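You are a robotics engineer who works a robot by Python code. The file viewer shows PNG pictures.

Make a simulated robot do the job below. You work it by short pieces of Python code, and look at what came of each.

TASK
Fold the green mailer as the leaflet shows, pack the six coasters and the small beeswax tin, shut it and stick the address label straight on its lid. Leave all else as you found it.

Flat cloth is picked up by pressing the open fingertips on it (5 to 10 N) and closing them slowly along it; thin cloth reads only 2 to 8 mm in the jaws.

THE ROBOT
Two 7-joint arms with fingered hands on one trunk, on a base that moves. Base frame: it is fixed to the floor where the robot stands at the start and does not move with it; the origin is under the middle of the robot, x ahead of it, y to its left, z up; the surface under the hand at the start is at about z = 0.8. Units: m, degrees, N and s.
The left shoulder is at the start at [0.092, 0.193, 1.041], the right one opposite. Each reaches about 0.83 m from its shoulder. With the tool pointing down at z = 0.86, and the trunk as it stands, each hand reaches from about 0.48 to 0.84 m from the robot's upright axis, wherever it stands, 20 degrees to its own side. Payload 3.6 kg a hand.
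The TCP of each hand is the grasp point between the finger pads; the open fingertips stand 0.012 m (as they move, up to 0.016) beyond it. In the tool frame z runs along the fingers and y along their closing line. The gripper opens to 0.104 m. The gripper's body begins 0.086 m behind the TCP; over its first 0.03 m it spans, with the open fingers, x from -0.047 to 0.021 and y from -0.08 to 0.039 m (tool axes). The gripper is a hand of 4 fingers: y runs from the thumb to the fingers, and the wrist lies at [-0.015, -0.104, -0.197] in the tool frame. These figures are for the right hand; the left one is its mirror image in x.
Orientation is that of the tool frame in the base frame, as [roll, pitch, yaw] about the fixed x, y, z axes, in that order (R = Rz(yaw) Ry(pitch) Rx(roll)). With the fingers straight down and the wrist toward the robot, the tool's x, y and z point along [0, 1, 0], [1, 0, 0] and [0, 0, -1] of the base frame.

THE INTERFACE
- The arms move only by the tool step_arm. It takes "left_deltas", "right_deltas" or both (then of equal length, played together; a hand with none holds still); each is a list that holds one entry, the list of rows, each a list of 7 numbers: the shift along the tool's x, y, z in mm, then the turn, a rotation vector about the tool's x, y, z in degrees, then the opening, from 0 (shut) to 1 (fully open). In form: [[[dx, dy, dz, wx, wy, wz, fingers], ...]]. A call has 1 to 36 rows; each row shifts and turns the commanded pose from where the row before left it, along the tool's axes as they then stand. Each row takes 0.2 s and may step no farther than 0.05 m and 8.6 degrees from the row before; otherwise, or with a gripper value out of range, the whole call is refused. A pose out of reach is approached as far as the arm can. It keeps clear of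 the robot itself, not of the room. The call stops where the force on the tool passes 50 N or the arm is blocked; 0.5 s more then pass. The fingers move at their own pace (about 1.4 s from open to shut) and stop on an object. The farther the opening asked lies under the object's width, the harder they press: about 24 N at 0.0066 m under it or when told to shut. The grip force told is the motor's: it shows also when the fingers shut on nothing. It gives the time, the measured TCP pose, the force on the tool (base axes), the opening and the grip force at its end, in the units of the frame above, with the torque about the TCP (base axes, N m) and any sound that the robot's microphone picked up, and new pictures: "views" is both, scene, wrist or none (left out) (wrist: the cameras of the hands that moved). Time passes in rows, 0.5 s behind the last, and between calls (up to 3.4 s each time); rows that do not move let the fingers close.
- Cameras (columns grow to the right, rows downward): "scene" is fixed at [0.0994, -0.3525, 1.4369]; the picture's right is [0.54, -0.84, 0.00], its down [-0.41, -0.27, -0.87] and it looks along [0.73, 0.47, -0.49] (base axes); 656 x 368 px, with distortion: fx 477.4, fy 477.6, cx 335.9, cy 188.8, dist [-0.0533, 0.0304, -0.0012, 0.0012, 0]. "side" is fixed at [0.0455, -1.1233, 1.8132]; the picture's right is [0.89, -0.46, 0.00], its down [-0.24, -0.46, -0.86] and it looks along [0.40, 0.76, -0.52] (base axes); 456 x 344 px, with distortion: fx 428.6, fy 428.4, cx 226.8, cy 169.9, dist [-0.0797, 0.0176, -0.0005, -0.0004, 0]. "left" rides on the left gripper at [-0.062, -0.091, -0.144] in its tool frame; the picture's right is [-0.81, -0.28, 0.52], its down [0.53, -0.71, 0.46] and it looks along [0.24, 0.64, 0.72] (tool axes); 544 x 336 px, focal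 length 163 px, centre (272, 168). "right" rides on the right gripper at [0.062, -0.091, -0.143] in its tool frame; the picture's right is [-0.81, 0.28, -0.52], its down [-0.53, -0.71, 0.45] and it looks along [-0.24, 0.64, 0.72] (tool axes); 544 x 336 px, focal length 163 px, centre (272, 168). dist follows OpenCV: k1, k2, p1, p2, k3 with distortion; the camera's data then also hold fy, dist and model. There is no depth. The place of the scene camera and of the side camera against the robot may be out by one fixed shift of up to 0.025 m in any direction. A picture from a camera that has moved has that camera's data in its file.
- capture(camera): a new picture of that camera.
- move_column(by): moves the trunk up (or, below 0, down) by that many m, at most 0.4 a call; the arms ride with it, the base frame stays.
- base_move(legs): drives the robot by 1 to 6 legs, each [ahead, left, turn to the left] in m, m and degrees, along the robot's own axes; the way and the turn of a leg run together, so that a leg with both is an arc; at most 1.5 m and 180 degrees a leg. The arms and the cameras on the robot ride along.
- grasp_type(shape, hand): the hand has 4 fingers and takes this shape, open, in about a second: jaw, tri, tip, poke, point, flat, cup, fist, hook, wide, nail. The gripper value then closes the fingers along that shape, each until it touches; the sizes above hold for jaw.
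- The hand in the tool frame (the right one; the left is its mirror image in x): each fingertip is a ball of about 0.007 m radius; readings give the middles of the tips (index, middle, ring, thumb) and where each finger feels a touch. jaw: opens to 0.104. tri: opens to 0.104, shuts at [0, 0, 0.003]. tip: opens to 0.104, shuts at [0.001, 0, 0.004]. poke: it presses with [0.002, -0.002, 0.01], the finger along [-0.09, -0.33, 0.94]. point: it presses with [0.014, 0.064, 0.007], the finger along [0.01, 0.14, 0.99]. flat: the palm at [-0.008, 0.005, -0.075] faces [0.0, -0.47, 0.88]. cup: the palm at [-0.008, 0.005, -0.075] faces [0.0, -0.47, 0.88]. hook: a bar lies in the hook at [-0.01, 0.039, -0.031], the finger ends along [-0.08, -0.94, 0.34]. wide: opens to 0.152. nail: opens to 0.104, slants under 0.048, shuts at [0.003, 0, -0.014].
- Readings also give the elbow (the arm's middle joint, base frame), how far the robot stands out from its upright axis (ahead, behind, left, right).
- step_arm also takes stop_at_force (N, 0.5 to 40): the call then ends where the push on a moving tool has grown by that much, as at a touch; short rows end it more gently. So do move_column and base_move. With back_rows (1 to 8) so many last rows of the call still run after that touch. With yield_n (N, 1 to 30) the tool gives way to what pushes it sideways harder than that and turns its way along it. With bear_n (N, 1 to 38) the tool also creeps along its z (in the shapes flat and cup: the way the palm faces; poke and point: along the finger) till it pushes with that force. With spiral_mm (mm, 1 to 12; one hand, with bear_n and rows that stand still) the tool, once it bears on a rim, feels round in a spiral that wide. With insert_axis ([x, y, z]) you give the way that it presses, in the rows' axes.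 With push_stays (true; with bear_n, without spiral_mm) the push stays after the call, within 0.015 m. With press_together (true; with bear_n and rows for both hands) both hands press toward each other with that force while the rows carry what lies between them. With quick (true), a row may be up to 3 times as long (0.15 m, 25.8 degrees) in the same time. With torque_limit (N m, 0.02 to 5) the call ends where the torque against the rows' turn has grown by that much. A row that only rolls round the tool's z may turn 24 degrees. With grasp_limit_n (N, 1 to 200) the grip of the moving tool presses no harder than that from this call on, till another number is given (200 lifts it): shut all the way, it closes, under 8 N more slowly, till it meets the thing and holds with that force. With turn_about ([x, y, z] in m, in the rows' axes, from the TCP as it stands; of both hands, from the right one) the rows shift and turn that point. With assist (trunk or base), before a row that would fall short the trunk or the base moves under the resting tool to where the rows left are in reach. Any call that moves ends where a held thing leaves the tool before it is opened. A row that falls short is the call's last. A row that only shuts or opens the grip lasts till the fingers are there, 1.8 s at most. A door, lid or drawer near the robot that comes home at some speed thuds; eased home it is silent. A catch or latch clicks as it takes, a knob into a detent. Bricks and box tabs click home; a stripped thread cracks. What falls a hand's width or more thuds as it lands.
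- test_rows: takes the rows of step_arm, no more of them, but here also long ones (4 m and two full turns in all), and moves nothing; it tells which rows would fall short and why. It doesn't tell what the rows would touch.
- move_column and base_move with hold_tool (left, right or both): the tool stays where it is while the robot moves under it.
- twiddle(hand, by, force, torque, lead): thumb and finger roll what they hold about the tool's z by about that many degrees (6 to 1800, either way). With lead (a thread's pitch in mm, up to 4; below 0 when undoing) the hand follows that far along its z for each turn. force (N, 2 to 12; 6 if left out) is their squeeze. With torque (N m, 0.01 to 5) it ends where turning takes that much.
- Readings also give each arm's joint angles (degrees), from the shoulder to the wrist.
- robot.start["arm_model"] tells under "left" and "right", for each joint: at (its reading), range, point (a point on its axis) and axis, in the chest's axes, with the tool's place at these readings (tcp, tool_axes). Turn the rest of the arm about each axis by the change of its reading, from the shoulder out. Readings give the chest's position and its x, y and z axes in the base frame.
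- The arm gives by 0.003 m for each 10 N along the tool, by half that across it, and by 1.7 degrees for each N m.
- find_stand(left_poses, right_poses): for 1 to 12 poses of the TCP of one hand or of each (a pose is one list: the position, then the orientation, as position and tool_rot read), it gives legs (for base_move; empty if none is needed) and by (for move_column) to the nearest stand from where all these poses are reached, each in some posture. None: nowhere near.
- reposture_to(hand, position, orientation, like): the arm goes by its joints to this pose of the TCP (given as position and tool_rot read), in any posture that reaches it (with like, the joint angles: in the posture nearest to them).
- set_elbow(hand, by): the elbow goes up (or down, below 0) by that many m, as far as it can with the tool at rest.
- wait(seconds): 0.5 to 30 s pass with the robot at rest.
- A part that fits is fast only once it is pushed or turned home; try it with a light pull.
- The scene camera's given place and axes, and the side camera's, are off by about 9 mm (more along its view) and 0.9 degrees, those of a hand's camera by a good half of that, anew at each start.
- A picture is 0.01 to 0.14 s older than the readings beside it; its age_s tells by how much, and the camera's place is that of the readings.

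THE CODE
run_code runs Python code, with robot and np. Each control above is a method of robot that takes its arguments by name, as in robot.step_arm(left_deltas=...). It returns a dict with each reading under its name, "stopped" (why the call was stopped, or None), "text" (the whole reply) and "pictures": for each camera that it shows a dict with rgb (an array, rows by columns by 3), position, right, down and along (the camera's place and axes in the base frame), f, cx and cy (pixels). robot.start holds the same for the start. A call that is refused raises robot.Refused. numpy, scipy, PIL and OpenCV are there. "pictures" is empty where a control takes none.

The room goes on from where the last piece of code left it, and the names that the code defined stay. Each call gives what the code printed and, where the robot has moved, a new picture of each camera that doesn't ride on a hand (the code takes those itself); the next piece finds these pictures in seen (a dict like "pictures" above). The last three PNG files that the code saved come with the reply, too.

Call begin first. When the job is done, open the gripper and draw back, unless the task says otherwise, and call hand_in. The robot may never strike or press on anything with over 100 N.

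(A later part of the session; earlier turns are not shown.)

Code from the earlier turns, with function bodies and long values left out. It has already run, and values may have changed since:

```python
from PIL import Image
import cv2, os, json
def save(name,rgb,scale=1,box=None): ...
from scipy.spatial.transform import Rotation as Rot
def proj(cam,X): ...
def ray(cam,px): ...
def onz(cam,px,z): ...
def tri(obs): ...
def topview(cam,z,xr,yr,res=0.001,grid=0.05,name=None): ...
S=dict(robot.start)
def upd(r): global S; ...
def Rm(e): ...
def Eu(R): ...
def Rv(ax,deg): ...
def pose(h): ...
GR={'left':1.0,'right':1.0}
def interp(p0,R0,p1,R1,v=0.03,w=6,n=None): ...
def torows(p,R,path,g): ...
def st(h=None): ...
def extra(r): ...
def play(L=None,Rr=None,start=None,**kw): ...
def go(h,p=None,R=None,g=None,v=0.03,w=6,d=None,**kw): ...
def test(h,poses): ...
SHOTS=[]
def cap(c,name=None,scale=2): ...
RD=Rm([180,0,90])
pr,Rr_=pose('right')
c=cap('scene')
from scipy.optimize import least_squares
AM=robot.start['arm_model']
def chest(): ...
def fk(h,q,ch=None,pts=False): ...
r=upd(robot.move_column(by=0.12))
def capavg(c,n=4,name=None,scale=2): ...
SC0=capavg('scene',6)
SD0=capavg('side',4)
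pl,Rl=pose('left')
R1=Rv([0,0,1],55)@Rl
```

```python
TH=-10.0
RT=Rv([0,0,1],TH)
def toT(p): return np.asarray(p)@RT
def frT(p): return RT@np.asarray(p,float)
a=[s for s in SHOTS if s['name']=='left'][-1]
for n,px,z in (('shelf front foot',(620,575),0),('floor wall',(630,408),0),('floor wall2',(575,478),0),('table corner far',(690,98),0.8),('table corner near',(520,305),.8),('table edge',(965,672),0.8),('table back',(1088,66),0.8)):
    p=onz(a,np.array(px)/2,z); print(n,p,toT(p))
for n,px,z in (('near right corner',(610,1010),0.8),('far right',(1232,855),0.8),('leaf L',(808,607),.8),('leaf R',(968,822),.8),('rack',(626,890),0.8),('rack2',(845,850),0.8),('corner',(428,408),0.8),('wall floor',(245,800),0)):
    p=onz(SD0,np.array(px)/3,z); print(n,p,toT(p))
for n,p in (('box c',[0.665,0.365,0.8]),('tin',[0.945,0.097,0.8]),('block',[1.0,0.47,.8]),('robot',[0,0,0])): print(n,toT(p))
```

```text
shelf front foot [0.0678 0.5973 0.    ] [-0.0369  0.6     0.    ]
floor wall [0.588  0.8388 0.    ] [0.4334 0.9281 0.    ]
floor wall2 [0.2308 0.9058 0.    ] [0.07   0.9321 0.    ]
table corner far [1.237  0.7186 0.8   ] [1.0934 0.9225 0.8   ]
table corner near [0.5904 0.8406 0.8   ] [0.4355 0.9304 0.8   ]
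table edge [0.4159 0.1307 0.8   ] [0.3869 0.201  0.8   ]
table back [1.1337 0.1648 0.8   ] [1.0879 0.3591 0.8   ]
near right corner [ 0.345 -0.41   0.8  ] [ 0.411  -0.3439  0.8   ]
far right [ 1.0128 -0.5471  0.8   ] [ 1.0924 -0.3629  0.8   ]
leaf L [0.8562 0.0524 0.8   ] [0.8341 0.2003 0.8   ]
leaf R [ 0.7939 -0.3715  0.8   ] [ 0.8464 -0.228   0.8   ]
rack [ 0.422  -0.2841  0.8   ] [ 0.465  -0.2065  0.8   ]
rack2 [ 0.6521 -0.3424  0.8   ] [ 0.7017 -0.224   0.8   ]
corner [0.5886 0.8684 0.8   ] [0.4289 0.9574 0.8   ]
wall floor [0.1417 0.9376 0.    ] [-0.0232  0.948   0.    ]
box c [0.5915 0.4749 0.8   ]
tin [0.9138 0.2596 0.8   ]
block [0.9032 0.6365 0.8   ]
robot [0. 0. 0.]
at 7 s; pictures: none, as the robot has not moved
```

```python
go('left',[0.46,0.30,1.149],RD)
go('right',[0.46,-0.20,1.149],RD)
print(S['stands out'],S['left_elbow'])
r=upd(robot.base_move(legs=[[0.085,0.25,0]])); print(r['text'])
a=cap('left','l.png'); b=cap('right','r.png')
```

```text
extra: {"left joints allow a turn about the tool's z of": [140.0, -80.0]}
  extra: {"right joints allow a turn about the tool's z of": [110.0, -170.0]}
[0.537, 0.262, 0.552, 0.504] [0.1617, 0.4849, 1.2138]
time: 13.0
left_position: [0.5432, 0.5522, 1.1495]
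left_tool_rot: [-179.8, 0.1, 90.3]
left_wrist_force: [0.6, -0.4, 0.6]
left_ft_torque: [0.01, -0.01, 0.01]
left_gripper_width: 0.1037
left_finger_force: 0.1
left_shape: jaw
left_fingertips: [[-0.0057, 0.0577, 0.003], [0.0108, 0.0591, 0.0039], [0.028, 0.0597, -0.0004], [-0.0004, -0.0594, 0.0021]]
left_joint angles: [152.6, 74.8, -88.7, 116.9, 88.2, -88.6, 42.2]
left_elbow: [0.2468, 0.7383, 1.2114]
right_position: [0.5457, 0.0525, 1.1484]
right_tool_rot: [-179.9, -0.1, 90.1]
right_wrist_force: [-0.3, 0.7, 0.3]
right_ft_torque: [-0.01, 0.02, -0.02]
right_gripper_width: 0.1037
right_finger_force: 0.3
right_shape: jaw
right_fingertips: [[0.0059, 0.0581, 0.0026], [-0.0104, 0.0587, 0.0039], [-0.0279, 0.0588, 0.0006], [-0.0001, -0.0589, 0.0024]]
right_joint angles: [116.7, 52.4, -44.6, 121.9, 75.8, -111.7, 57.4]
right_elbow: [0.3683, -0.1742, 1.1658]
trunk travel left (down, up): [-0.386, 0.15]
robot x, y, heading: [0.0868, 0.2529, 0.1]
stands out: [0.537, 0.262, 0.552, 0.503]
chest position: [0.1407, 0.2517, 1.1627]
chest axes: [[0.872, 0.0026, -0.4896], [-0.0031, 1.0, -0.0003], [0.4896, 0.0018, 0.872]]
at 13 s; pictures: scene, side, l.png, r.png
```

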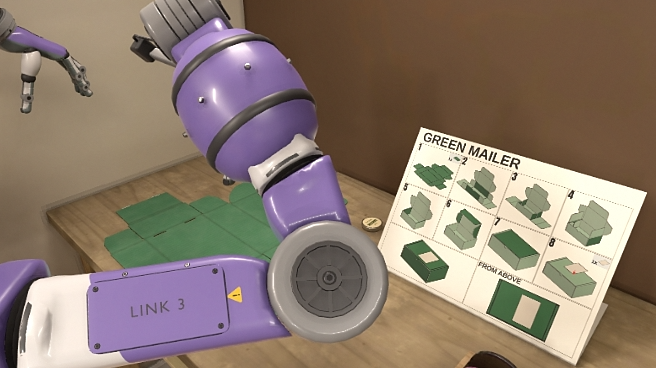

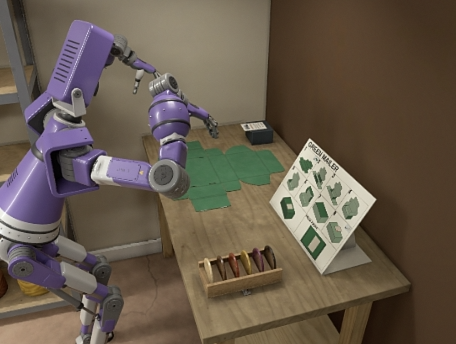

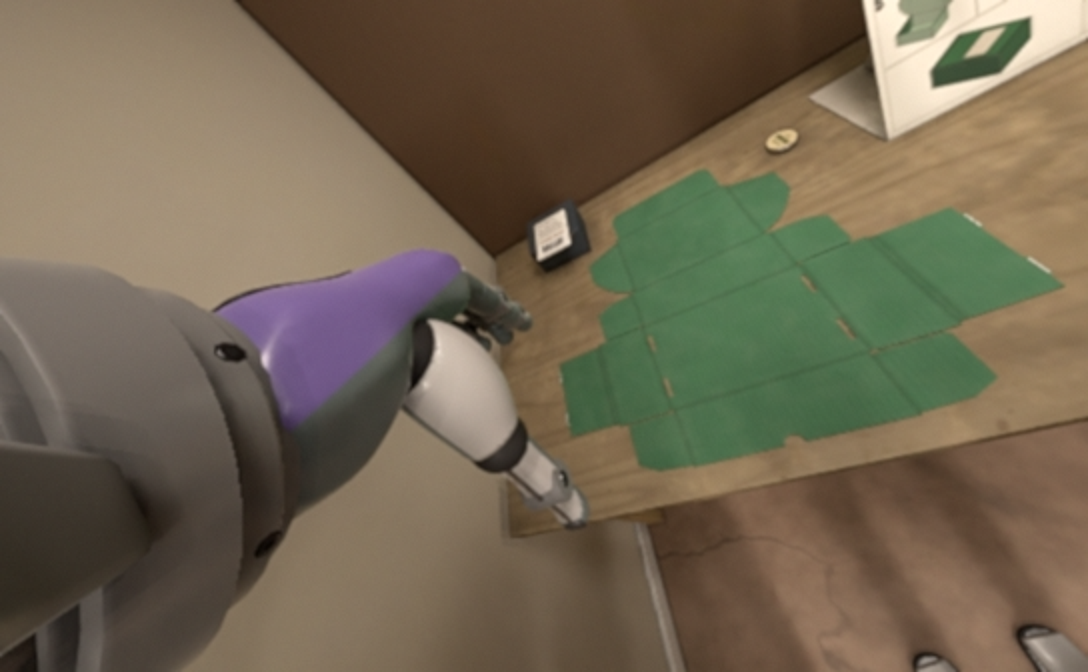

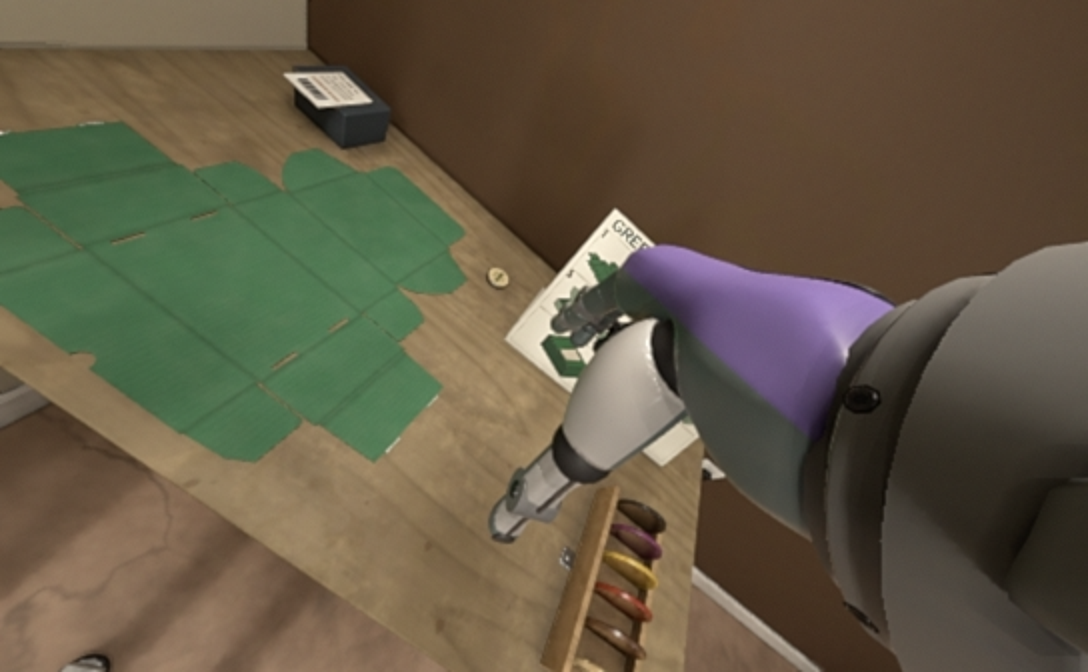

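```python
def go2(pl=None,Rl=None,pr=None,Rr=None,v=0.03,w=6,**kw):
    a=pose('left'); b=pose('right')
    pl=a[0] if pl is None else np.asarray(pl,float); pr=b[0] if pr is None else np.asarray(pr,float)
    Rl=a[1] if Rl is None else Rl; Rr=b[1] if Rr is None else Rr
    n=max(len(interp(*a,pl,Rl,v,w)),len(interp(*b,pr,Rr,v,w)))
    return play(L=interp(*a,pl,Rl,n=n),Rr=interp(*b,pr,Rr,n=n),**kw)
_extra=extra
def extra(r):
    known=set(robot.start.keys())
    e={k:v for k,v in r.items() if k not in known and 'joints allow' not in k}
    if r.get('stopped'): print('  STOPPED:',r['stopped'])
    if e: print('  extra:',e)
Z=[0,0,1];X=[1,0,0];Y=[0,1,0]
CAL=list(SHOTS)
seq=[([0.60,0.58,1.0],RD,[0.60,0.10,1.0],RD),
     ([0.62,0.58,0.92],RD,[0.60,0.10,0.92],RD),
     ([0.70,0.52,0.92],Rv(Z,-25)@RD,[0.66,0.15,0.92],Rv(Z,25)@RD),
     ([0.72,0.56,0.95],Rv(Z,15)@Rv(Y,-20)@RD,[0.70,0.15,0.95],Rv(Z,-15)@Rv(Y,-20)@RD),
     ([0.62,0.50,0.90],Rv(Y,-15)@RD,[0.62,0.2,0.90],Rv(Y,-15)@RD)]
for q in seq:
    r=go2(*q); upd(robot.wait(seconds=0.5)); st(); print(S['left_elbow'],S['left_joint angles'],S['right_joint angles'])
    CAL.append(capavg('left',3)); CAL.append(capavg('right',3))
save('l.png',CAL[-2]['rgb'],2); save('r.png',CAL[-1]['rgb'],2)
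```

```text
L p [0.5995 0.5798 1.0002] rot [-179.8, 0.1, 90.3] F [-0.6, -0.5, -0.2] T [-0.03, 0.01, 0.01] w 0.1037 gf 0.0
  R p [0.6002 0.1008 1.0009] rot [-179.9, -0.1, 90.1] F [-0.1, 0.3, 0.2] T [0.0, -0.01, -0.01] w 0.1037 gf 0.0
[0.2497, 0.7433, 1.169] [132.4, 77.7, -96.6, 114.8, 71.8, -65.6, 41.4] [105.0, 50.3, -64.2, 122.2, 55.6, -92.2, 63.9]
  L p [0.6224 0.5802 0.9199] rot [179.8, -0.1, 89.8] F [-0.9, 0.6, 0.2] T [0.01, -0.01, -0.03] w 0.1037 gf 0.1
  R p [0.6012 0.0998 0.9201] rot [-179.9, -0.1, 90.1] F [0.0, 0.2, -0.4] T [0.0, 0.05, 0.02] w 0.1037 gf 0.1
[0.2681, 0.7398, 1.1523] [122.3, 74.6, -100.0, 110.4, 62.4, -54.2, 45.3] [96.6, 51.7, -70.0, 122.4, 45.1, -83.9, 66.6]
  L p [0.6991 0.5187 0.9205] rot [-179.9, -0.1, 65.0] F [-0.2, -0.6, 0.5] T [-0.04, -0.01, 0.0] w 0.1037 gf 0.2
  R p [0.66   0.1499 0.919 ] rot [179.5, 0.4, 114.8] F [-0.2, 0.0, 0.1] T [-0.02, -0.02, 0.01] w 0.1037 gf 0.0
[0.3483, 0.6912, 1.1527] [119.4, 57.6, -97.4, 87.4, 86.6, -46.1, 6.3] [98.9, 43.2, -70.5, 104.2, 55.8, -67.6, 35.5]
  L p [0.7194 0.5614 0.9506] rot [160.0, 0.0, 104.6] F [0.3, -1.1, 1.0] T [0.01, 0.0, -0.03] w 0.1037 gf 0.0
  R p [0.6992 0.1499 0.9504] rot [160.5, 0.1, 75.0] F [0.6, -0.8, 0.7] T [0.01, 0.03, 0.02] w 0.1037 gf 0.1
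[0.3275, 0.7043, 1.1436] [116.2, 62.0, -96.1, 104.9, 30.3, -58.7, 78.5] [97.1, 32.1, -72.3, 108.0, 17.1, -93.0, 79.1]
  L p [0.6207 0.4994 0.8989] rot [165.0, 0.2, 90.4] F [-0.7, 0.0, -0.7] T [-0.01, -0.01, 0.0] w 0.1037 gf 0.0
  R p [0.6211 0.1993 0.9008] rot [164.6, -0.1, 90.1] F [0.2, 0.1, -0.2] T [-0.01, 0.05, 0.02] w 0.1037 gf 0.0
[0.2887, 0.7267, 1.1335] [113.0, 70.2, -101.5, 124.5, 25.6, -55.4, 79.2] [91.5, 35.1, -77.2, 121.4, 17.0, -88.9, 78.9]
at 23 s; pictures: scene, side, l.png, r.png
```

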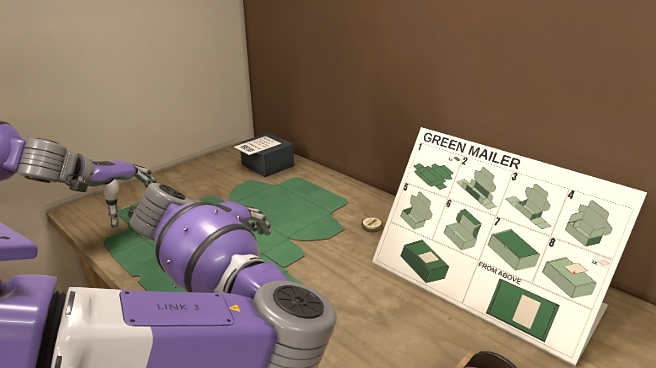

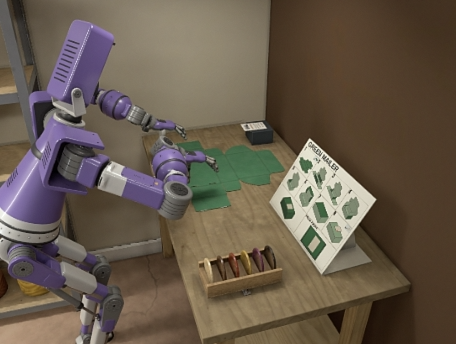

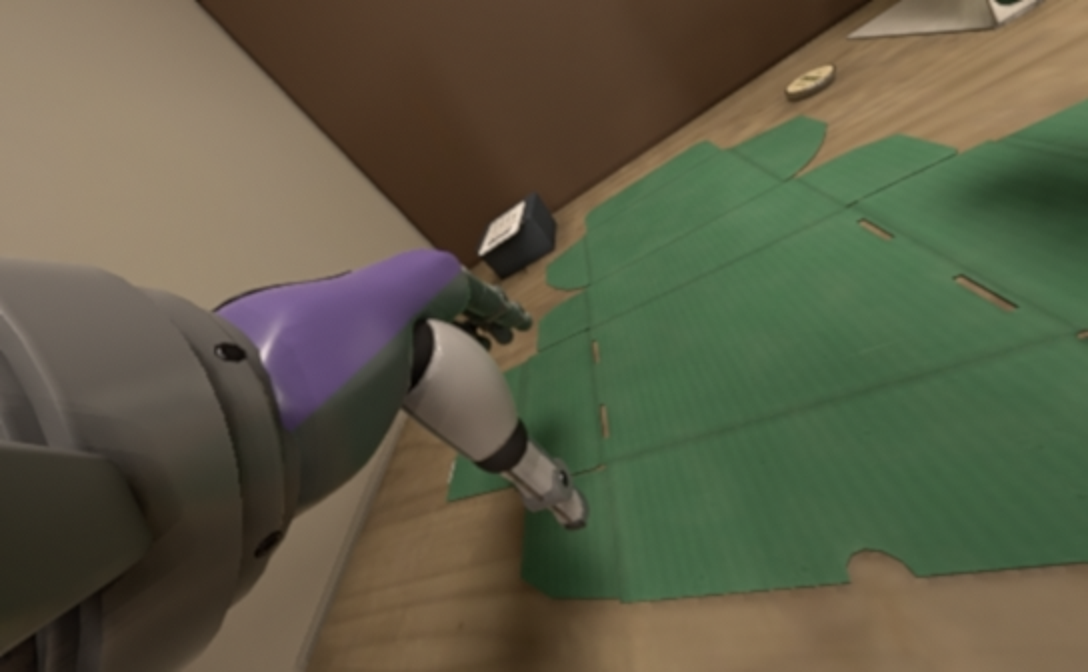

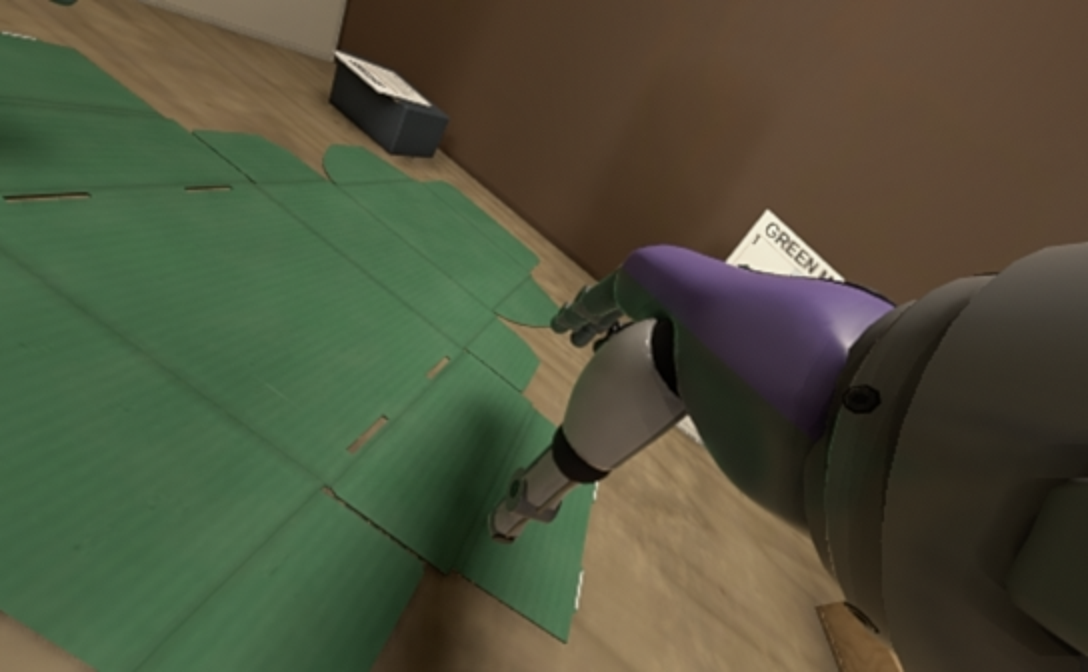

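```python
def planeview(cam,O,ax_up,ax_left,ur,vr,res=0.001,grid=0.05,name=None,gain=1.0):
    us=np.arange(ur[1],ur[0],-res); vs=np.arange(vr[1],vr[0],-res)
    U,V=np.meshgrid(us,vs,indexing='ij')
    Pw=np.asarray(O)+U[...,None]*np.asarray(ax_up)+V[...,None]*np.asarray(ax_left)
    uv=proj(cam,Pw).astype(np.float32)
    im=cv2.remap(np.asarray(cam['rgb']).astype(np.uint8),uv[...,0],uv[...,1],cv2.INTER_CUBIC)
    if gain!=1: im=np.clip(im*gain,0,255).astype(np.uint8)
    if grid:
        for x in np.arange(np.ceil(ur[0]/grid)*grid,ur[1],grid):
            r=int(round((ur[1]-x)/res)); cv2.putText(im,'%.2f'%x,(2,r+4),0,0.4,(255,255,0),1)
            for y in np.arange(np.ceil(vr[0]/grid)*grid,vr[1],grid):
                c=int(round((vr[1]-y)/res)); cv2.drawMarker(im,(c,r),(255,255,0),0,5,1)
        for y in np.arange(np.ceil(vr[0]/grid)*grid,vr[1],grid):
            c=int(round((vr[1]-y)/res)); cv2.putText(im,'%.2f'%y,(c-14,12),0,0.4,(255,255,0),1)
    if name: Image.fromarray(im).save(name)
    return im
O=np.array([0.673,0.368,0.802])
for i,n in ((-9,'a'),(-10,'b'),(-5,'c')):
    planeview(CAL[i],O,RT[:,0],RT[:,1],(-0.2,0.42),(-0.32,0.32),res=0.0006,name=n+'.png',gain=1.3)
print([(i,c['name']) for i,c in enumerate(CAL)])
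```

```text
[(0, 'left'), (1, 'right'), (2, 'left'), (3, 'right'), (4, 'scene'), (5, 'scene'), (6, 'side'), (7, 'left'), (8, 'right'), (9, 'left'), (10, 'left'), (11, 'right'), (12, 'left'), (13, 'right'), (14, 'left'), (15, 'right'), (16, 'left'), (17, 'right'), (18, 'left'), (19, 'right'), (20, 'left'), (21, 'right')]
at 23 s; pictures: a.png, b.png, c.png
```

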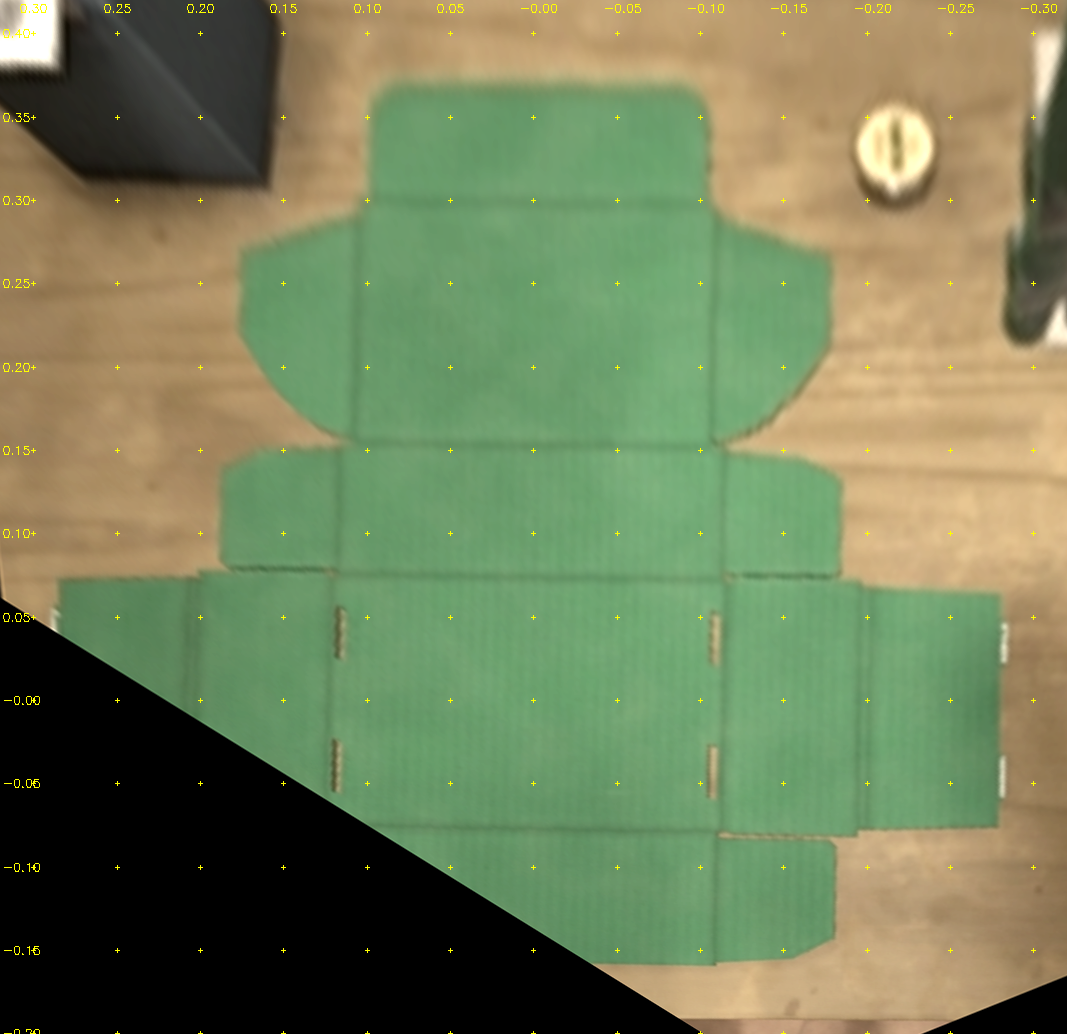

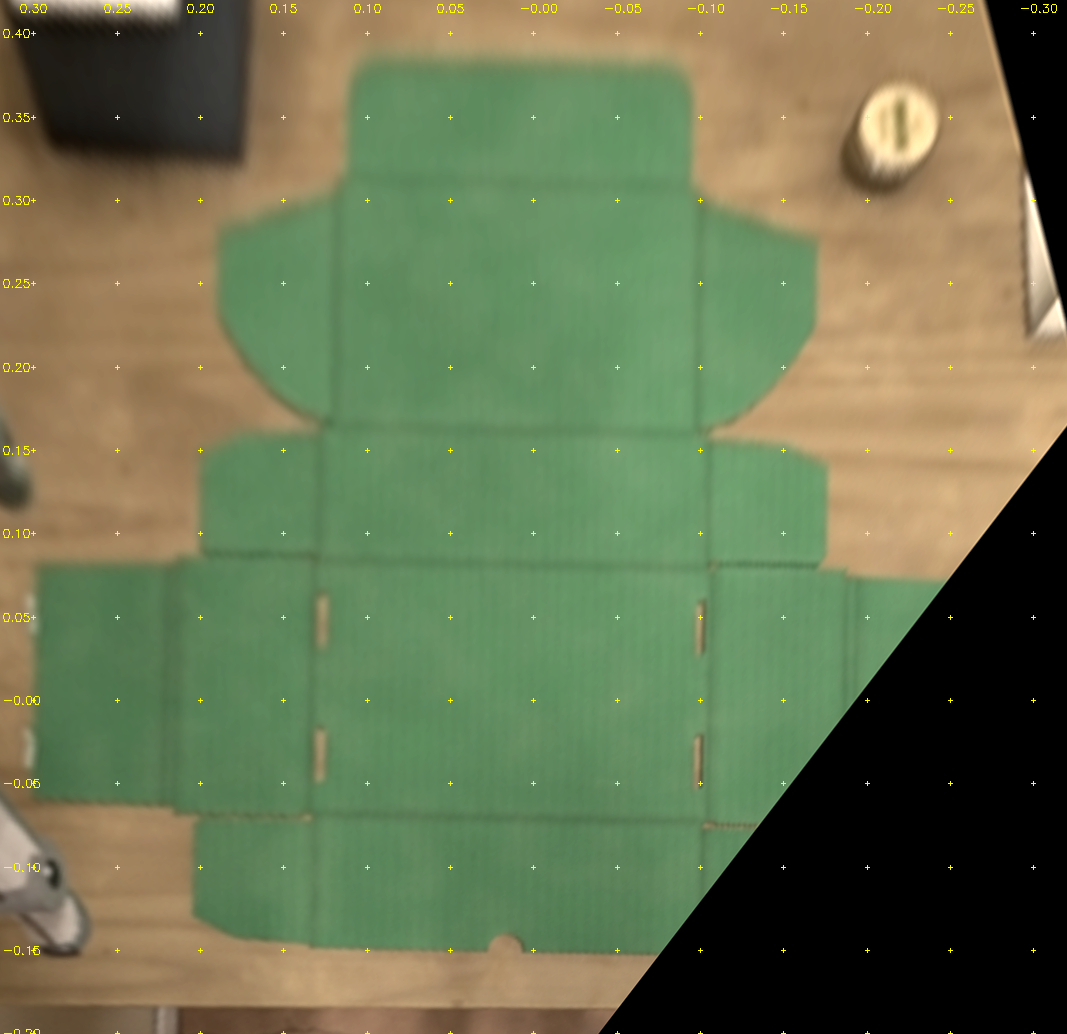

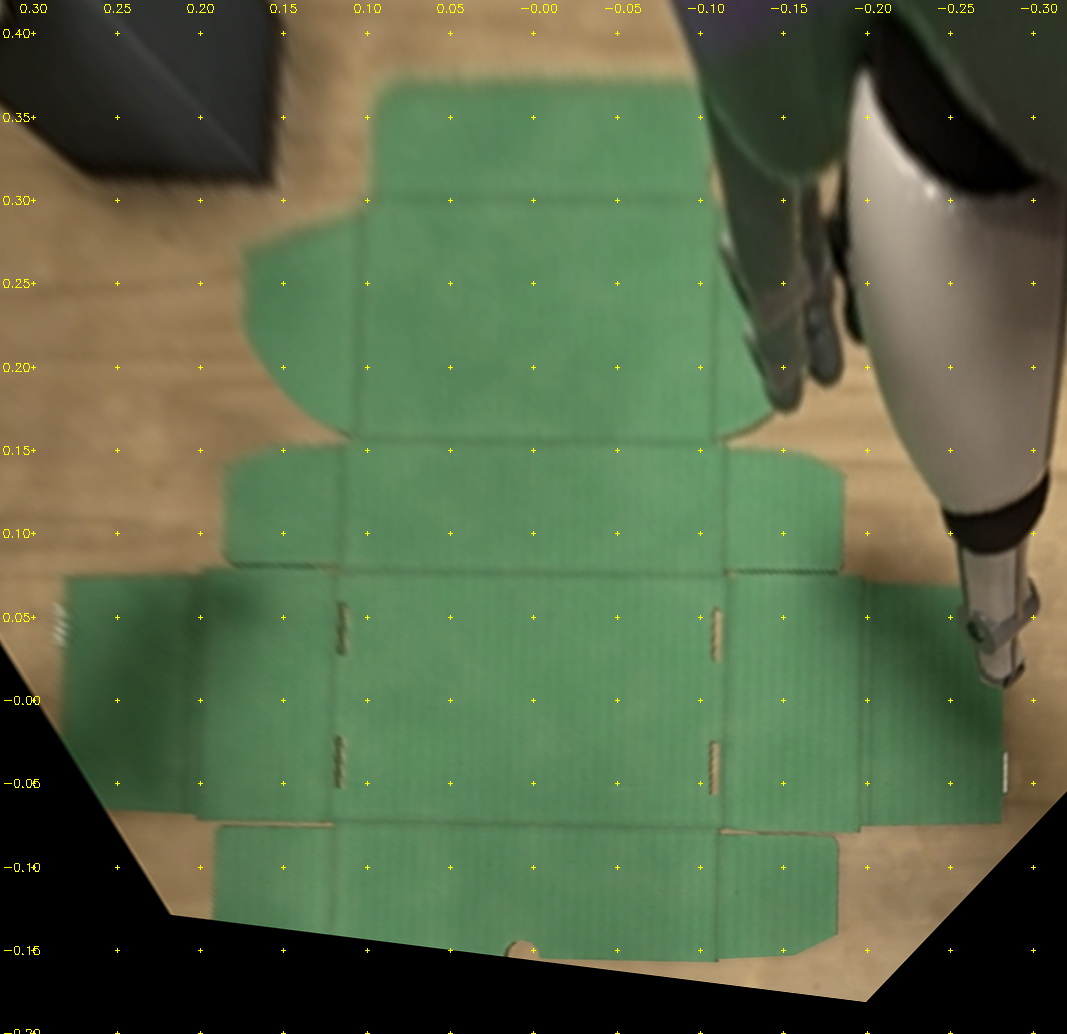

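```python
go2([0.62,0.52,0.95],RD,[0.56,0.03,0.93],RD)
SH={}
for s in ['flat','hook','cup','fist','tip','nail','wide','tri','point','poke']:
    r=upd(robot.grasp_type(shape=s,hand='right')); SH[s]=np.array(r['right_fingertips']); print(s,r['right_fingertips'],r['right_gripper_width'])
    cam=cap('scene'); SH[s+'_img']=cam; SH[s+'_own']=cap('right')
GR['right']=1.0
ims=[np.asarray(SH[s+'_own']['rgb'])[90:336,180:420] for s in ['flat','hook','cup','fist','tip','nail','wide','tri','point','poke']]
save('a.png',np.vstack([np.hstack(ims[:5]),np.hstack(ims[5:])]),1.3)
st()
```

```text
flat [[0.0108, 0.0931, -0.0204], [-0.0096, 0.1006, -0.0151], [-0.032, 0.0906, -0.0166], [0.0489, 0.0519, -0.0446]] 0.0001
hook [[0.0084, 0.0351, -0.0143], [-0.0103, 0.0404, -0.0067], [-0.029, 0.0365, -0.0125], [0.0485, 0.0492, -0.0425]] 0.04
cup [[0.0185, 0.0957, -0.0257], [-0.0093, 0.1057, -0.0197], [-0.037, 0.0996, -0.0262], [0.054, 0.0412, -0.0349]] 0.0521
fist [[0.0064, -0.0062, -0.0561], [-0.0102, -0.0072, -0.0519], [-0.0247, -0.011, -0.0559], [0.0202, 0.0216, -0.0188]] 0.0002
tip [[0.0005, 0.0544, 0.0036], [-0.0094, -0.0046, -0.0481], [-0.0246, -0.0084, -0.0556], [0.002, -0.056, 0.0022]] 0.0897
nail [[0.0004, 0.0584, 0.0021], [-0.0089, -0.0038, -0.0476], [-0.0252, -0.0066, -0.0554], [0.0, -0.0594, 0.0013]] 0.0973
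wide [[0.0057, 0.0815, -0.0131], [-0.0111, 0.0777, -0.0104], [-0.028, 0.073, -0.011], [-0.0011, -0.083, -0.0144]] 0.15
tri [[0.009, 0.0596, 0.0012], [-0.0091, 0.0604, 0.0037], [-0.0264, -0.0059, -0.0486], [0.0011, -0.0595, 0.0014]] 0.0957
point [[0.0139, 0.065, -0.001], [-0.0097, -0.0074, -0.055], [-0.025, -0.0105, -0.0603], [0.0191, 0.0325, -0.0264]] 0.0
poke [[0.0013, 0.0074, 0.0048], [-0.0092, -0.0021, -0.0429], [-0.025, -0.0068, -0.0496], [0.0111, -0.0004, -0.0393]] 0.0
  L p [0.6206 0.52   0.9503] rot [179.9, -0.3, 89.8] F [-0.6, -0.4, 0.1] T [0.01, 0.0, -0.03] w 0.1037 gf 0.1
  R p [0.5592 0.0284 0.9295] rot [179.9, 0.4, 89.9] F [0.2, 0.4, -0.2] T [-0.01, 0.02, 0.0] w 0.0 gf 0.0
at 38 s; pictures: scene, side, a.png
```

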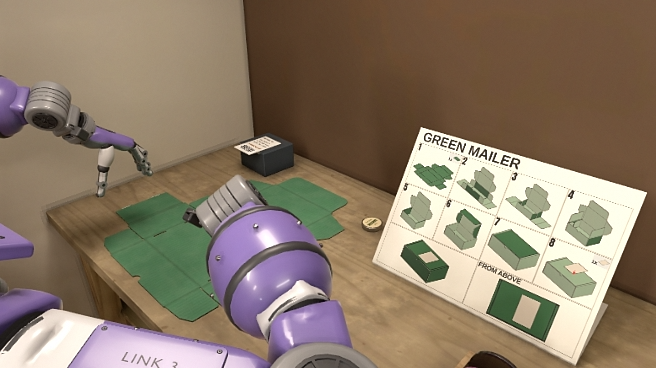

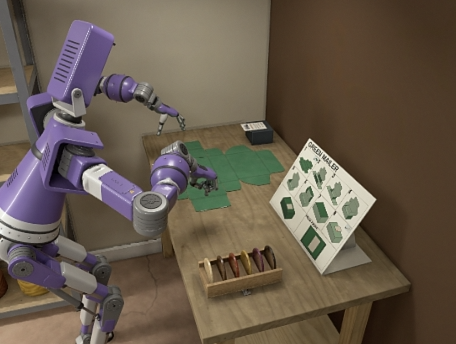

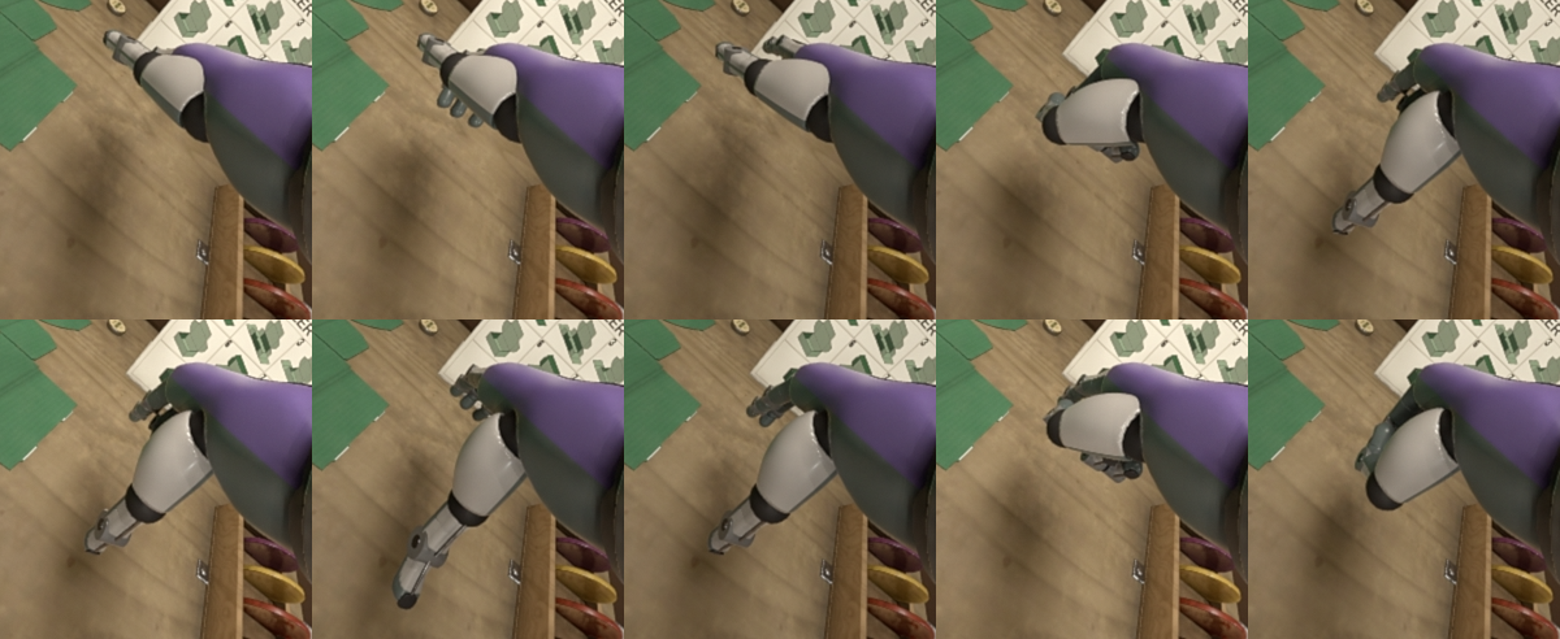

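```python
def tips(h):
    p,R=pose(h); return np.array(S[h+'_fingertips'])@R.T+p
def touch(h,d,f=2.0,step=0.002,**kw):
    return go(h,d=d,v=step,stop_at_force=f,**kw)
go('right',[0.60,0.04,0.83],RD)
r=touch('right',[0,0,-0.03],2.5,0.001); print(r['text']); print(tips('right'))
r=upd(robot.wait(seconds=0.6)); st('right'); print(tips('right')[0])
go('right',d=[0,0,0.03]); st('right')
```

```text
STOPPED: stopped in row 22 (right hand): the force on the tool changed by as much as was asked; the commanded pose now lies on the row's line, as far along as the tool got
  extra: {'stopped in row 22 (right hand)': "the force on the tool changed by as much as was asked; the commanded pose now lies on the row's line, as far along as the tool got"}
time: 44.5
left_position: [0.6206, 0.52, 0.9502]
left_tool_rot: [179.9, -0.3, 89.8]
left_wrist_force: [-0.3, 0.5, -0.1]
left_ft_torque: [-0.01, 0.0, 0.02]
left_gripper_width: 0.1037
left_finger_force: 0.1
left_shape: jaw
left_fingertips: [[-0.0057, 0.0577, 0.003], [0.0108, 0.0591, 0.0039], [0.028, 0.0597, -0.0004], [-0.0004, -0.0594, 0.0021]]
left_joint angles: [124.8, 68.5, -97.5, 115.6, 61.2, -63.0, 54.6]
left_elbow: [0.2959, 0.7224, 1.1651]
right_position: [0.6002, 0.0424, 0.812]
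right_tool_rot: [-179.7, 0.0, 89.9]
right_wrist_force: [1.0, 0.6, -0.6]
right_ft_torque: [-0.01, 0.02, -0.03]
right_gripper_width: 0.0
right_finger_force: 0.0
right_shape: poke
right_fingertips: [[0.0016, 0.0001, 0.0035], [-0.0082, -0.0045, -0.0471], [-0.0256, -0.0073, -0.0547], [0.007, -0.003, -0.041]]
right_joint angles: [83.5, 58.9, -74.3, 115.7, 34.3, -65.1, 64.9]
right_elbow: [0.3165, -0.194, 1.0529]
right joints allow a turn about the tool's z of: [120.0, -210.0]
trunk travel left (down, up): [-0.386, 0.15]
robot x, y, heading: [0.0869, 0.2531, 0.1]
stands out: [0.612, 0.262, 0.54, 0.515]
chest position: [0.1411, 0.2521, 1.1614]
chest axes: [[0.872, 0.0027, -0.4895], [-0.0031, 1.0, 0.0], [0.4895, 0.0015, 0.872]]
stopped in row 22 (right hand): the force on the tool changed by as much as was asked; the commanded pose now lies on the row's line, as far along as the tool got
[[0.6003 0.044  0.8085]
 [0.5959 0.0342 0.8591]
 [0.5931 0.0168 0.8667]
 [0.5974 0.0494 0.853 ]]
  R p [0.5994 0.0411 0.8104] rot [-179.7, -0.3, 89.9] F [-0.6, -0.2, -0.6] T [0.0, 0.0, 0.02] w 0.0 gf 0.1
[0.5999 0.0439 0.8073]
  R p [0.5993 0.0408 0.8401] rot [-179.7, -0.3, 89.9] F [0.0, -0.2, -0.4] T [-0.01, -0.03, 0.01] w 0.0 gf 0.0
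at 46 s; pictures: scene, side
```

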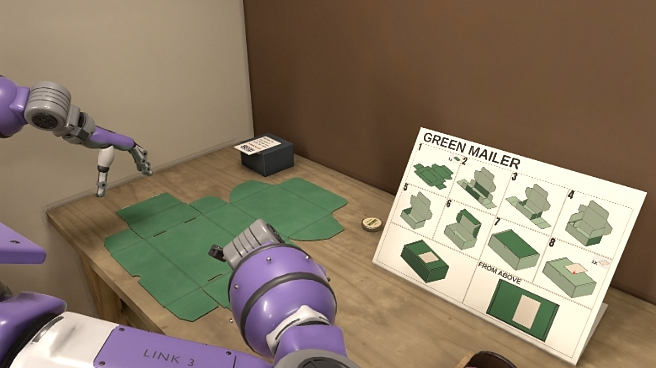

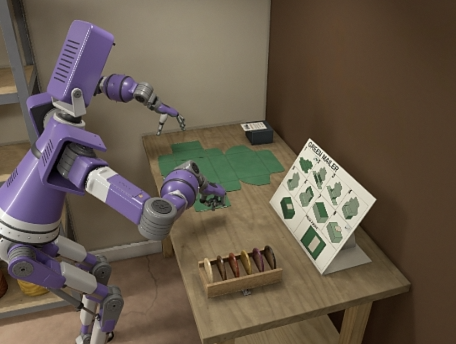

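```python
def rows(h,rw,**kw):
    r=upd(robot.step_arm(**{h+'_deltas':[[list(map(float,x)) for x in rw]]},**kw)); GR[h]=rw[-1][6]; extra(r); return r
def extra(r):
    known=set(robot.start.keys())
    e={k:v for k,v in r.items() if k not in known and 'joints allow' not in k and not k.startswith('stopped')}
    if r.get('stopped'): print('  STOPPED:',r['stopped'][:110])
    if e: print('  extra:',e)
def probe(h,n=8):
    g=GR[h]
    for i in range(n):
        r=rows(h,[[0,0,1,0,0,0,g]]+[[0,0,0,0,0,0,g]]*4)
        print(i,S[h+'_position'],tips(h)[0][2].round(4),S[h+'_wrist_force'],S[h+'_fingertips'][0])
        if S[h+'_wrist_force'][2]>6: break
go('right',[0.60,0.04,0.814],RD); probe('right',10)
go('right',d=[0,0,0.02])
go('right',[0.62,0.20,0.83],RD)
go('right',[0.62,0.20,0.816],RD); probe('right',10)
go('right',d=[0,0,0.03])
```

```text
extra: {'left_mean force': [0.15, 0.08, -0.03], 'right_mean force': [0.22, 0.05, 0.07]}
0 [0.6009, 0.0403, 0.8143] 0.8113 [0.1, -0.6, 0.5] [0.0024, 0.0008, 0.003]
  extra: {'left_mean force': [-0.17, -0.05, -0.16], 'right_mean force': [-0.01, -0.05, 0.02]}
1 [0.6001, 0.0409, 0.8141] 0.8111 [-0.9, -0.1, -0.4] [0.0024, 0.0008, 0.003]
  extra: {'left_mean force': [-0.19, 0.41, 0.0], 'right_mean force': [0.05, 0.04, -0.13]}
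2 [0.5996, 0.0414, 0.8117] 0.8087 [0.6, 0.4, 0.3] [0.0024, 0.0008, 0.003]
  extra: {'left_mean force': [-0.19, -0.13, -0.03], 'right_mean force': [-0.03, -0.4, 0.91], 'right_touch': [[0.0052, 0.0043, 0.0113], None, None, None]}
3 [0.5997, 0.0414, 0.8112] 0.8082 [0.3, 0.0, 1.7] [0.0024, 0.0008, 0.003]
  extra: {'left_mean force': [0.23, -0.02, 0.08], 'right_mean force': [-0.08, 0.94, 2.46], 'right_touch': [[0.0055, 0.0039, 0.0107], None, None, None]}
4 [0.5997, 0.041, 0.8104] 0.8078 [-0.3, 0.7, 2.4] [0.0022, -0.0004, 0.0026]
  extra: {'left_mean force': [0.15, -0.06, -0.1], 'right_mean force': [0.13, 0.02, 4.08], 'right_touch': [[0.005, 0.0042, 0.011], None, None, None]}
5 [0.5998, 0.041, 0.8101] 0.8075 [0.2, 0.2, 5.6] [0.0022, -0.0004, 0.0026]
  extra: {'left_mean force': [0.15, -0.15, -0.22], 'right_mean force': [-0.58, 0.06, 5.69], 'right_touch': [[0.0045, 0.0042, 0.0112], None, None, None]}
6 [0.5998, 0.041, 0.8104] 0.8078 [-1.6, 0.0, 6.2] [0.0022, -0.0004, 0.0026]
  extra: {'left_mean force': [0.0, 0.04, 0.09], 'right_mean force': [-0.19, 0.22, -0.26]}
0 [0.6208, 0.1991, 0.8139] 0.8113 [0.5, -0.1, 0.2] [0.0036, 0.0006, 0.0026]
  extra: {'left_mean force': [-0.02, 0.02, -0.18], 'right_mean force': [0.04, -0.27, 1.16], 'right_touch': [[0.0052, 0.0037, 0.011], None, None, None]}
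1 [0.6208, 0.1993, 0.8134] 0.8107 [0.3, 0.0, 1.1] [0.0023, 0.0019, 0.0027]
  extra: {'left_mean force': [0.21, -0.19, 0.09], 'right_mean force': [0.66, -0.07, 2.4], 'right_touch': [[0.0051, 0.0043, 0.0102], None, None, None]}
2 [0.6207, 0.199, 0.8135] 0.8108 [0.4, -0.2, 2.2] [0.0023, 0.0019, 0.0027]
  extra: {'left_mean force': [0.09, -0.16, 0.12], 'right_mean force': [0.48, -0.24, 4.15], 'right_touch': [[0.0049, 0.0042, 0.0108], None, None, None]}
3 [0.6205, 0.1998, 0.8143] 0.8109 [-0.4, -0.3, 4.0] [0.0023, 0.0, 0.0034]
  extra: {'left_mean force': [-0.05, -0.2, 0.05], 'right_mean force': [-0.37, -0.79, 5.96], 'right_touch': [[0.0053, 0.0029, 0.0109], None, None, None]}
4 [0.6206, 0.1998, 0.8141] 0.8107 [-0.5, -1.5, 6.4] [0.0023, 0.0, 0.0034]
at 64 s; pictures: scene, side
```

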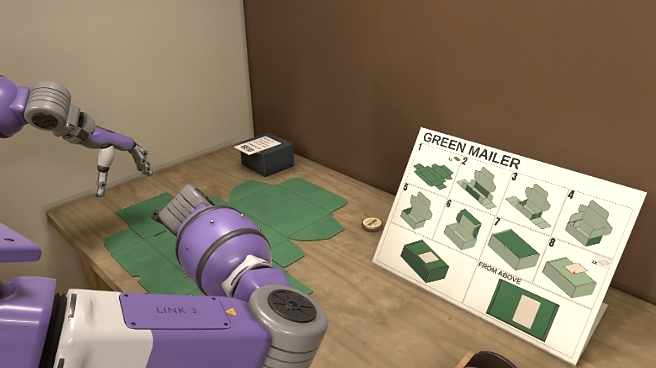

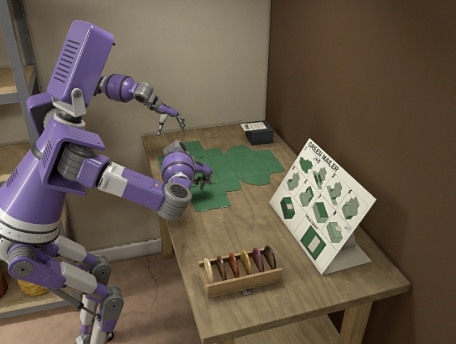

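```python
def extra(r):
    known=set(robot.start.keys())
    e={k:v for k,v in r.items() if k not in known and 'joints allow' not in k and not k.startswith('stopped') and 'mean force' not in k}
    if r.get('stopped'): print('  STOPPED:',r['stopped'][:110])
    if e: print('  extra:',e)
from scipy.ndimage import map_coordinates, gaussian_filter
COR={n:np.zeros(6) for n in ('left','right','scene','side')}
def fix(cam,cor=None):
    c=dict(cam); k=COR[cam['name']] if cor is None else cor
    if 'raw' in cam: p,M=cam['raw']
    else: p=np.asarray(cam['position'],float); M=np.stack([cam['right'],cam['down'],cam['along']],1)
    c['raw']=(p,M)
    c['position']=p+M@k[:3]; M2=M@Rot.from_rotvec(k[3:]).as_matrix()
    c['right'],c['down'],c['along']=M2.T
    return c
DN=['a','b','be','hf','hb','lt','te','tw','bl','df','ee','se','si','so']
D0=np.array([0.0755,0.1175,0.1145,0.156,0.155,0.299,0.372,0.102,0.108,0.178,0.187,0.283,0.0705,0.0775])
# segments: (param, sign, axis(0:u const,1:v const), lo, hi, kind)
SEG=[('a',1,0,-0.1,0.1,'c'),('a',-1,0,-0.1,0.1,'c'),('hf',-1,0,0.02,0.1,'e'),('hf',-1,0,-0.1,-0.02,'e'),('hb',1,0,-0.1,0.1,'c'),('lt',1,0,-0.09,0.09,'c'),('te',1,0,-0.08,0.08,'e')]
for s in (1,-1):
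    SEG+=[('b',s,1,-0.018,0.018,'c'),('be',s,1,0.085,0.145,'c'),('be',s,1,-0.145,-0.085,'c'),('tw',s,1,0.31,0.35,'e'),('bl',s,1,0.17,0.285,'c'),('df',s,1,0.23,0.26,'e'),('ee',s,1,0.09,0.125,'e'),('ee',s,1,-0.125,-0.09,'e'),('se',s,1,-0.02,0.02,'e')]
    for t in (1,-1): SEG+=[('si',t,0,*sorted((s*0.215,s*0.275)),'e')]
def bpt(bp,u,v,z=0.803):
    c,s_=np.cos(bp[2]),np.sin(bp[2]); u=np.asarray(u,float); v=np.asarray(v,float)
    return np.stack(np.broadcast_arrays(bp[0]+c*u-s_*v,bp[1]+s_*u+c*v,z),-1)
def measure(cam,bp,D,rng):
    cam=fix(cam); im=np.asarray(cam['rgb'],float); H,W=im.shape[:2]
    gr=(im[...,1]-im[...,0]); G=im[...,1]
    out=[]
    for si,(pn,sg,ax,lo,hi,kind) in enumerate(SEG):
        c=sg*D[DN.index(pn)]
        n=max(1,int((hi-lo)/0.025)); ed=np.linspace(lo,hi,n+1)
        for j in range(n):
            t=np.linspace(ed[j],ed[j+1],25); o=np.arange(-rng-0.004,rng+0.004,0.00025)
            Tt,Oo=np.meshgrid(t,o,indexing='ij')
            U,V=(c+sg*Oo,Tt) if ax==0 else (Tt,c+sg*Oo)
            Pw=bpt(bp,U,V); uv=proj(cam,Pw)
            if uv.min()<3 or uv[...,0].max()>W-4 or uv[...,1].max()>H-4: continue
            ppm=np.linalg.norm(uv[12,-1]-uv[12,0])/(o[-1]-o[0])/1000
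            f=lambda A:map_coordinates(A,[uv[...,1],uv[...,0]],order=1)
            g=f(gr); 
            if kind=='e':
                # only edges that face away from the camera or are seen steeply
                pr=g.mean(0)
                if g[:,:6].min()<12 or g[:,-6:].max()>-8: continue
                mid=(pr[:6].mean()+pr[-6:].mean())/2; k=np.where(pr<mid)[0][0]
                oo=o[k-1]+(pr[k-1]-mid)/(pr[k-1]-pr[k])*0.00025
                nrm=(Pw[12,-1]-Pw[12,0]); nrm/=np.linalg.norm(nrm); dv=cam['position']-Pw[12,len(o)//2]
                if nrm@dv/dv[2]>0.15: continue
            else:
                if g.min()<12: continue
                pr=f(G).mean(0); dg=gaussian_filter(pr,4,mode='nearest')-gaussian_filter(pr,16,mode='nearest')
                k=16+np.argmin(dg[16:-16])
                if dg[k]>-1.0 or k in(16,len(o)-17): continue
                oo=o[k]+0.00025*0.5*(dg[k-1]-dg[k+1])/(dg[k-1]-2*dg[k]+dg[k+1])
            tm=t.mean(); pw=bpt(bp,*((c+sg*oo,tm) if ax==0 else (tm,c+sg*oo)))
            out.append((si,proj(cam,pw),min(1,ppm)))
    return out
USE=[c for c in CAL if c is not CAL[4]]
names=['left','right','scene','side']
bp=np.array([0.673,0.372,np.radians(-10.8)]); D=D0.copy()
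def rays(cam,px):
    return np.array([ray(cam,p) for p in px])
for it,rng in enumerate((0.016,0.012,0.006,0.004,0.003)):
    OB=[]
    for cam in USE:
        m=measure(cam,bp,D,rng)
        if len(m)>5:
            M=np.stack([cam['right'],cam['down'],cam['along']],1)
            OB.append((cam,np.array([k[0] for k in m]),rays(cam,[k[1] for k in m])@np.linalg.inv(M).T,np.array([k[2] for k in m])))
    pi=np.array([DN.index(s[0]) for s in SEG]); sg=np.array([s[1] for s in SEG]); ax=np.array([s[2] for s in SEG])
    def res(x,sep=False):
        b=x[:3]; d=x[3:3+len(DN)]; cr=x[3+len(DN):].reshape(4,6); out=[]
        for cam,si,rc,w in OB:
            c=fix(cam,cr[names.index(cam['name'])]); dw=rc@np.stack([c['right'],c['down'],c['along']],0)
            p=c['position']+dw*((0.803-c['position'][2])/dw[:,2])[:,None]
            q=p[:,:2]-b[:2]; uv=np.stack([q@[np.cos(b[2]),np.sin(b[2])],q@[-np.sin(b[2]),np.cos(b[2])]],1)
            out.append((uv[np.arange(len(si)),ax[si]]-sg[si]*d[pi[si]])*1000*w)
        if sep: return out
        pri=(cr/np.array([[.004]*3+[.008]*3]*2+[[.015]*3+[.015]*3]*2)).ravel()*0.7
        return np.concatenate(out+[pri,(d-D0)/0.01])
    x0=np.concatenate([bp,D]+[COR[n] for n in names])
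    sol=least_squares(res,x0,loss='soft_l1',f_scale=0.7,x_scale=0.001)
    x=sol.x; bp=x[:3]; D=x[3:3+len(DN)]
    for i,n in enumerate(names): COR[n]=x[3+len(DN)+6*i:][:6]
    print(it,len(OB),np.median(abs(sol.fun)))
print(bp[:2],np.degrees(bp[2])); print(dict(zip(DN,D.round(4))))
for n in names: print(n,COR[n][:3]*1000,np.degrees(COR[n][3:]))
print([(o[0]['name'],len(r),np.sqrt(np.mean(r**2)).round(2)) for o,r in zip(OB,res(x,True))])
```

```text
0 20 0.2560815560856681
1 20 0.22266231310862822
2 20 0.20482587531798918
3 20 0.20135105755293578
4 20 0.19952711131281634
[0.6775 0.375 ] -10.92266416997231
{'a': np.float64(0.0764), 'b': np.float64(0.1202), 'be': np.float64(0.117), 'hf': np.float64(0.1571), 'hb': np.float64(0.1573), 'lt': np.float64(0.3064), 'te': np.float64(0.3806), 'tw': np.float64(0.1039), 'bl': np.float64(0.1091), 'df': np.float64(0.1804), 'ee': np.float64(0.189), 'se': np.float64(0.2866), 'si': np.float64(0.0721), 'so': np.float64(0.0775)}
left [ 2.8405 -1.2008 -5.7564] [-0.2246  0.1497 -0.045 ]
right [ 0.0065 -0.2824 -0.6152] [0.6404 0.2148 0.2283]
scene [ 2.9964  2.221  15.3385] [ 0.7738  0.1594 -0.0753]
side [0. 0. 0.] [0. 0. 0.]
[('left', 33, np.float64(0.39)), ('right', 28, np.float64(0.34)), ('left', 36, np.float64(0.21)), ('right', 37, np.float64(0.14)), ('scene', 64, np.float64(0.1)), ('left', 38, np.float64(0.16)), ('right', 49, np.float64(0.35)), ('left', 64, np.float64(0.37)), ('left', 58, np.float64(0.24)), ('right', 60, np.float64(0.26)), ('left', 58, np.float64(0.34)), ('right', 62, np.float64(0.3)), ('left', 58, np.float64(0.25)), ('right', 46, np.float64(0.29)), ('left', 54, np.float64(0.66)), ('right', 56, np.float64(0.22)), ('left', 40, np.float64(0.29)), ('right', 35, np.float64(0.25)), ('left', 45, np.float64(0.14)), ('right', 45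, np.float64(0.53))]
at 64 s; pictures: none, as the robot has not moved
```

```python
DIM=dict(zip(DN,D)); BP=bp.copy(); BP0=bp.copy()
_cap=cap
def cap(c,name=None,scale=2):
    r=robot.capture(camera=c); cam=dict(r['pictures'][c]); cam['name']=c
    if c in('left','right'): cam['tool']=pose(c)
    cam=fix(cam); SHOTS.append(cam)
    if len(SHOTS)>400: del SHOTS[22:200]
    if name: save(name,cam['rgb'],scale)
    return cam
RLv=Rv(Z,-45)@Rv(Y,-30)@RD
print(test('left',[(np.array([0.70,0.40,0.98]),RLv)]))
print(test('right',[(np.array([0.62,0.25,0.95]),Rv(Z,20)@RD)]))
go2([0.70,0.42,0.98],RLv,[0.62,0.24,0.93],Rv(Z,20)@RD); st()
a=cap('left','l.png')
```

```text
every row is in reach
left fingertips at the last pose, as now bent (base frame): [[0.731, 0.359, 1.007], [0.744, 0.37, 1.006], [0.756, 0.383, 1.01], [0.664, 0.435, 0.949]]
every row is in reach
right fingertips at the last pose, as now bent (base frame): [[0.622, 0.254, 0.946], [0.62, 0.241, 0.996], [0.623, 0.225, 1.004], [0.615, 0.257, 0.99]]
  L p [0.7    0.42   0.9797] rot [150.0, 0.1, 45.1] F [0.3, 0.0, -0.3] T [0.01, -0.04, 0.01] w 0.1037 gf 0.1
  R p [0.6217 0.2412 0.9292] rot [-179.9, 0.1, 110.1] F [-0.3, 0.3, -0.7] T [-0.03, 0.0, 0.02] w 0.0 gf 0.0
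at 66 s; pictures: scene, side, l.png
```

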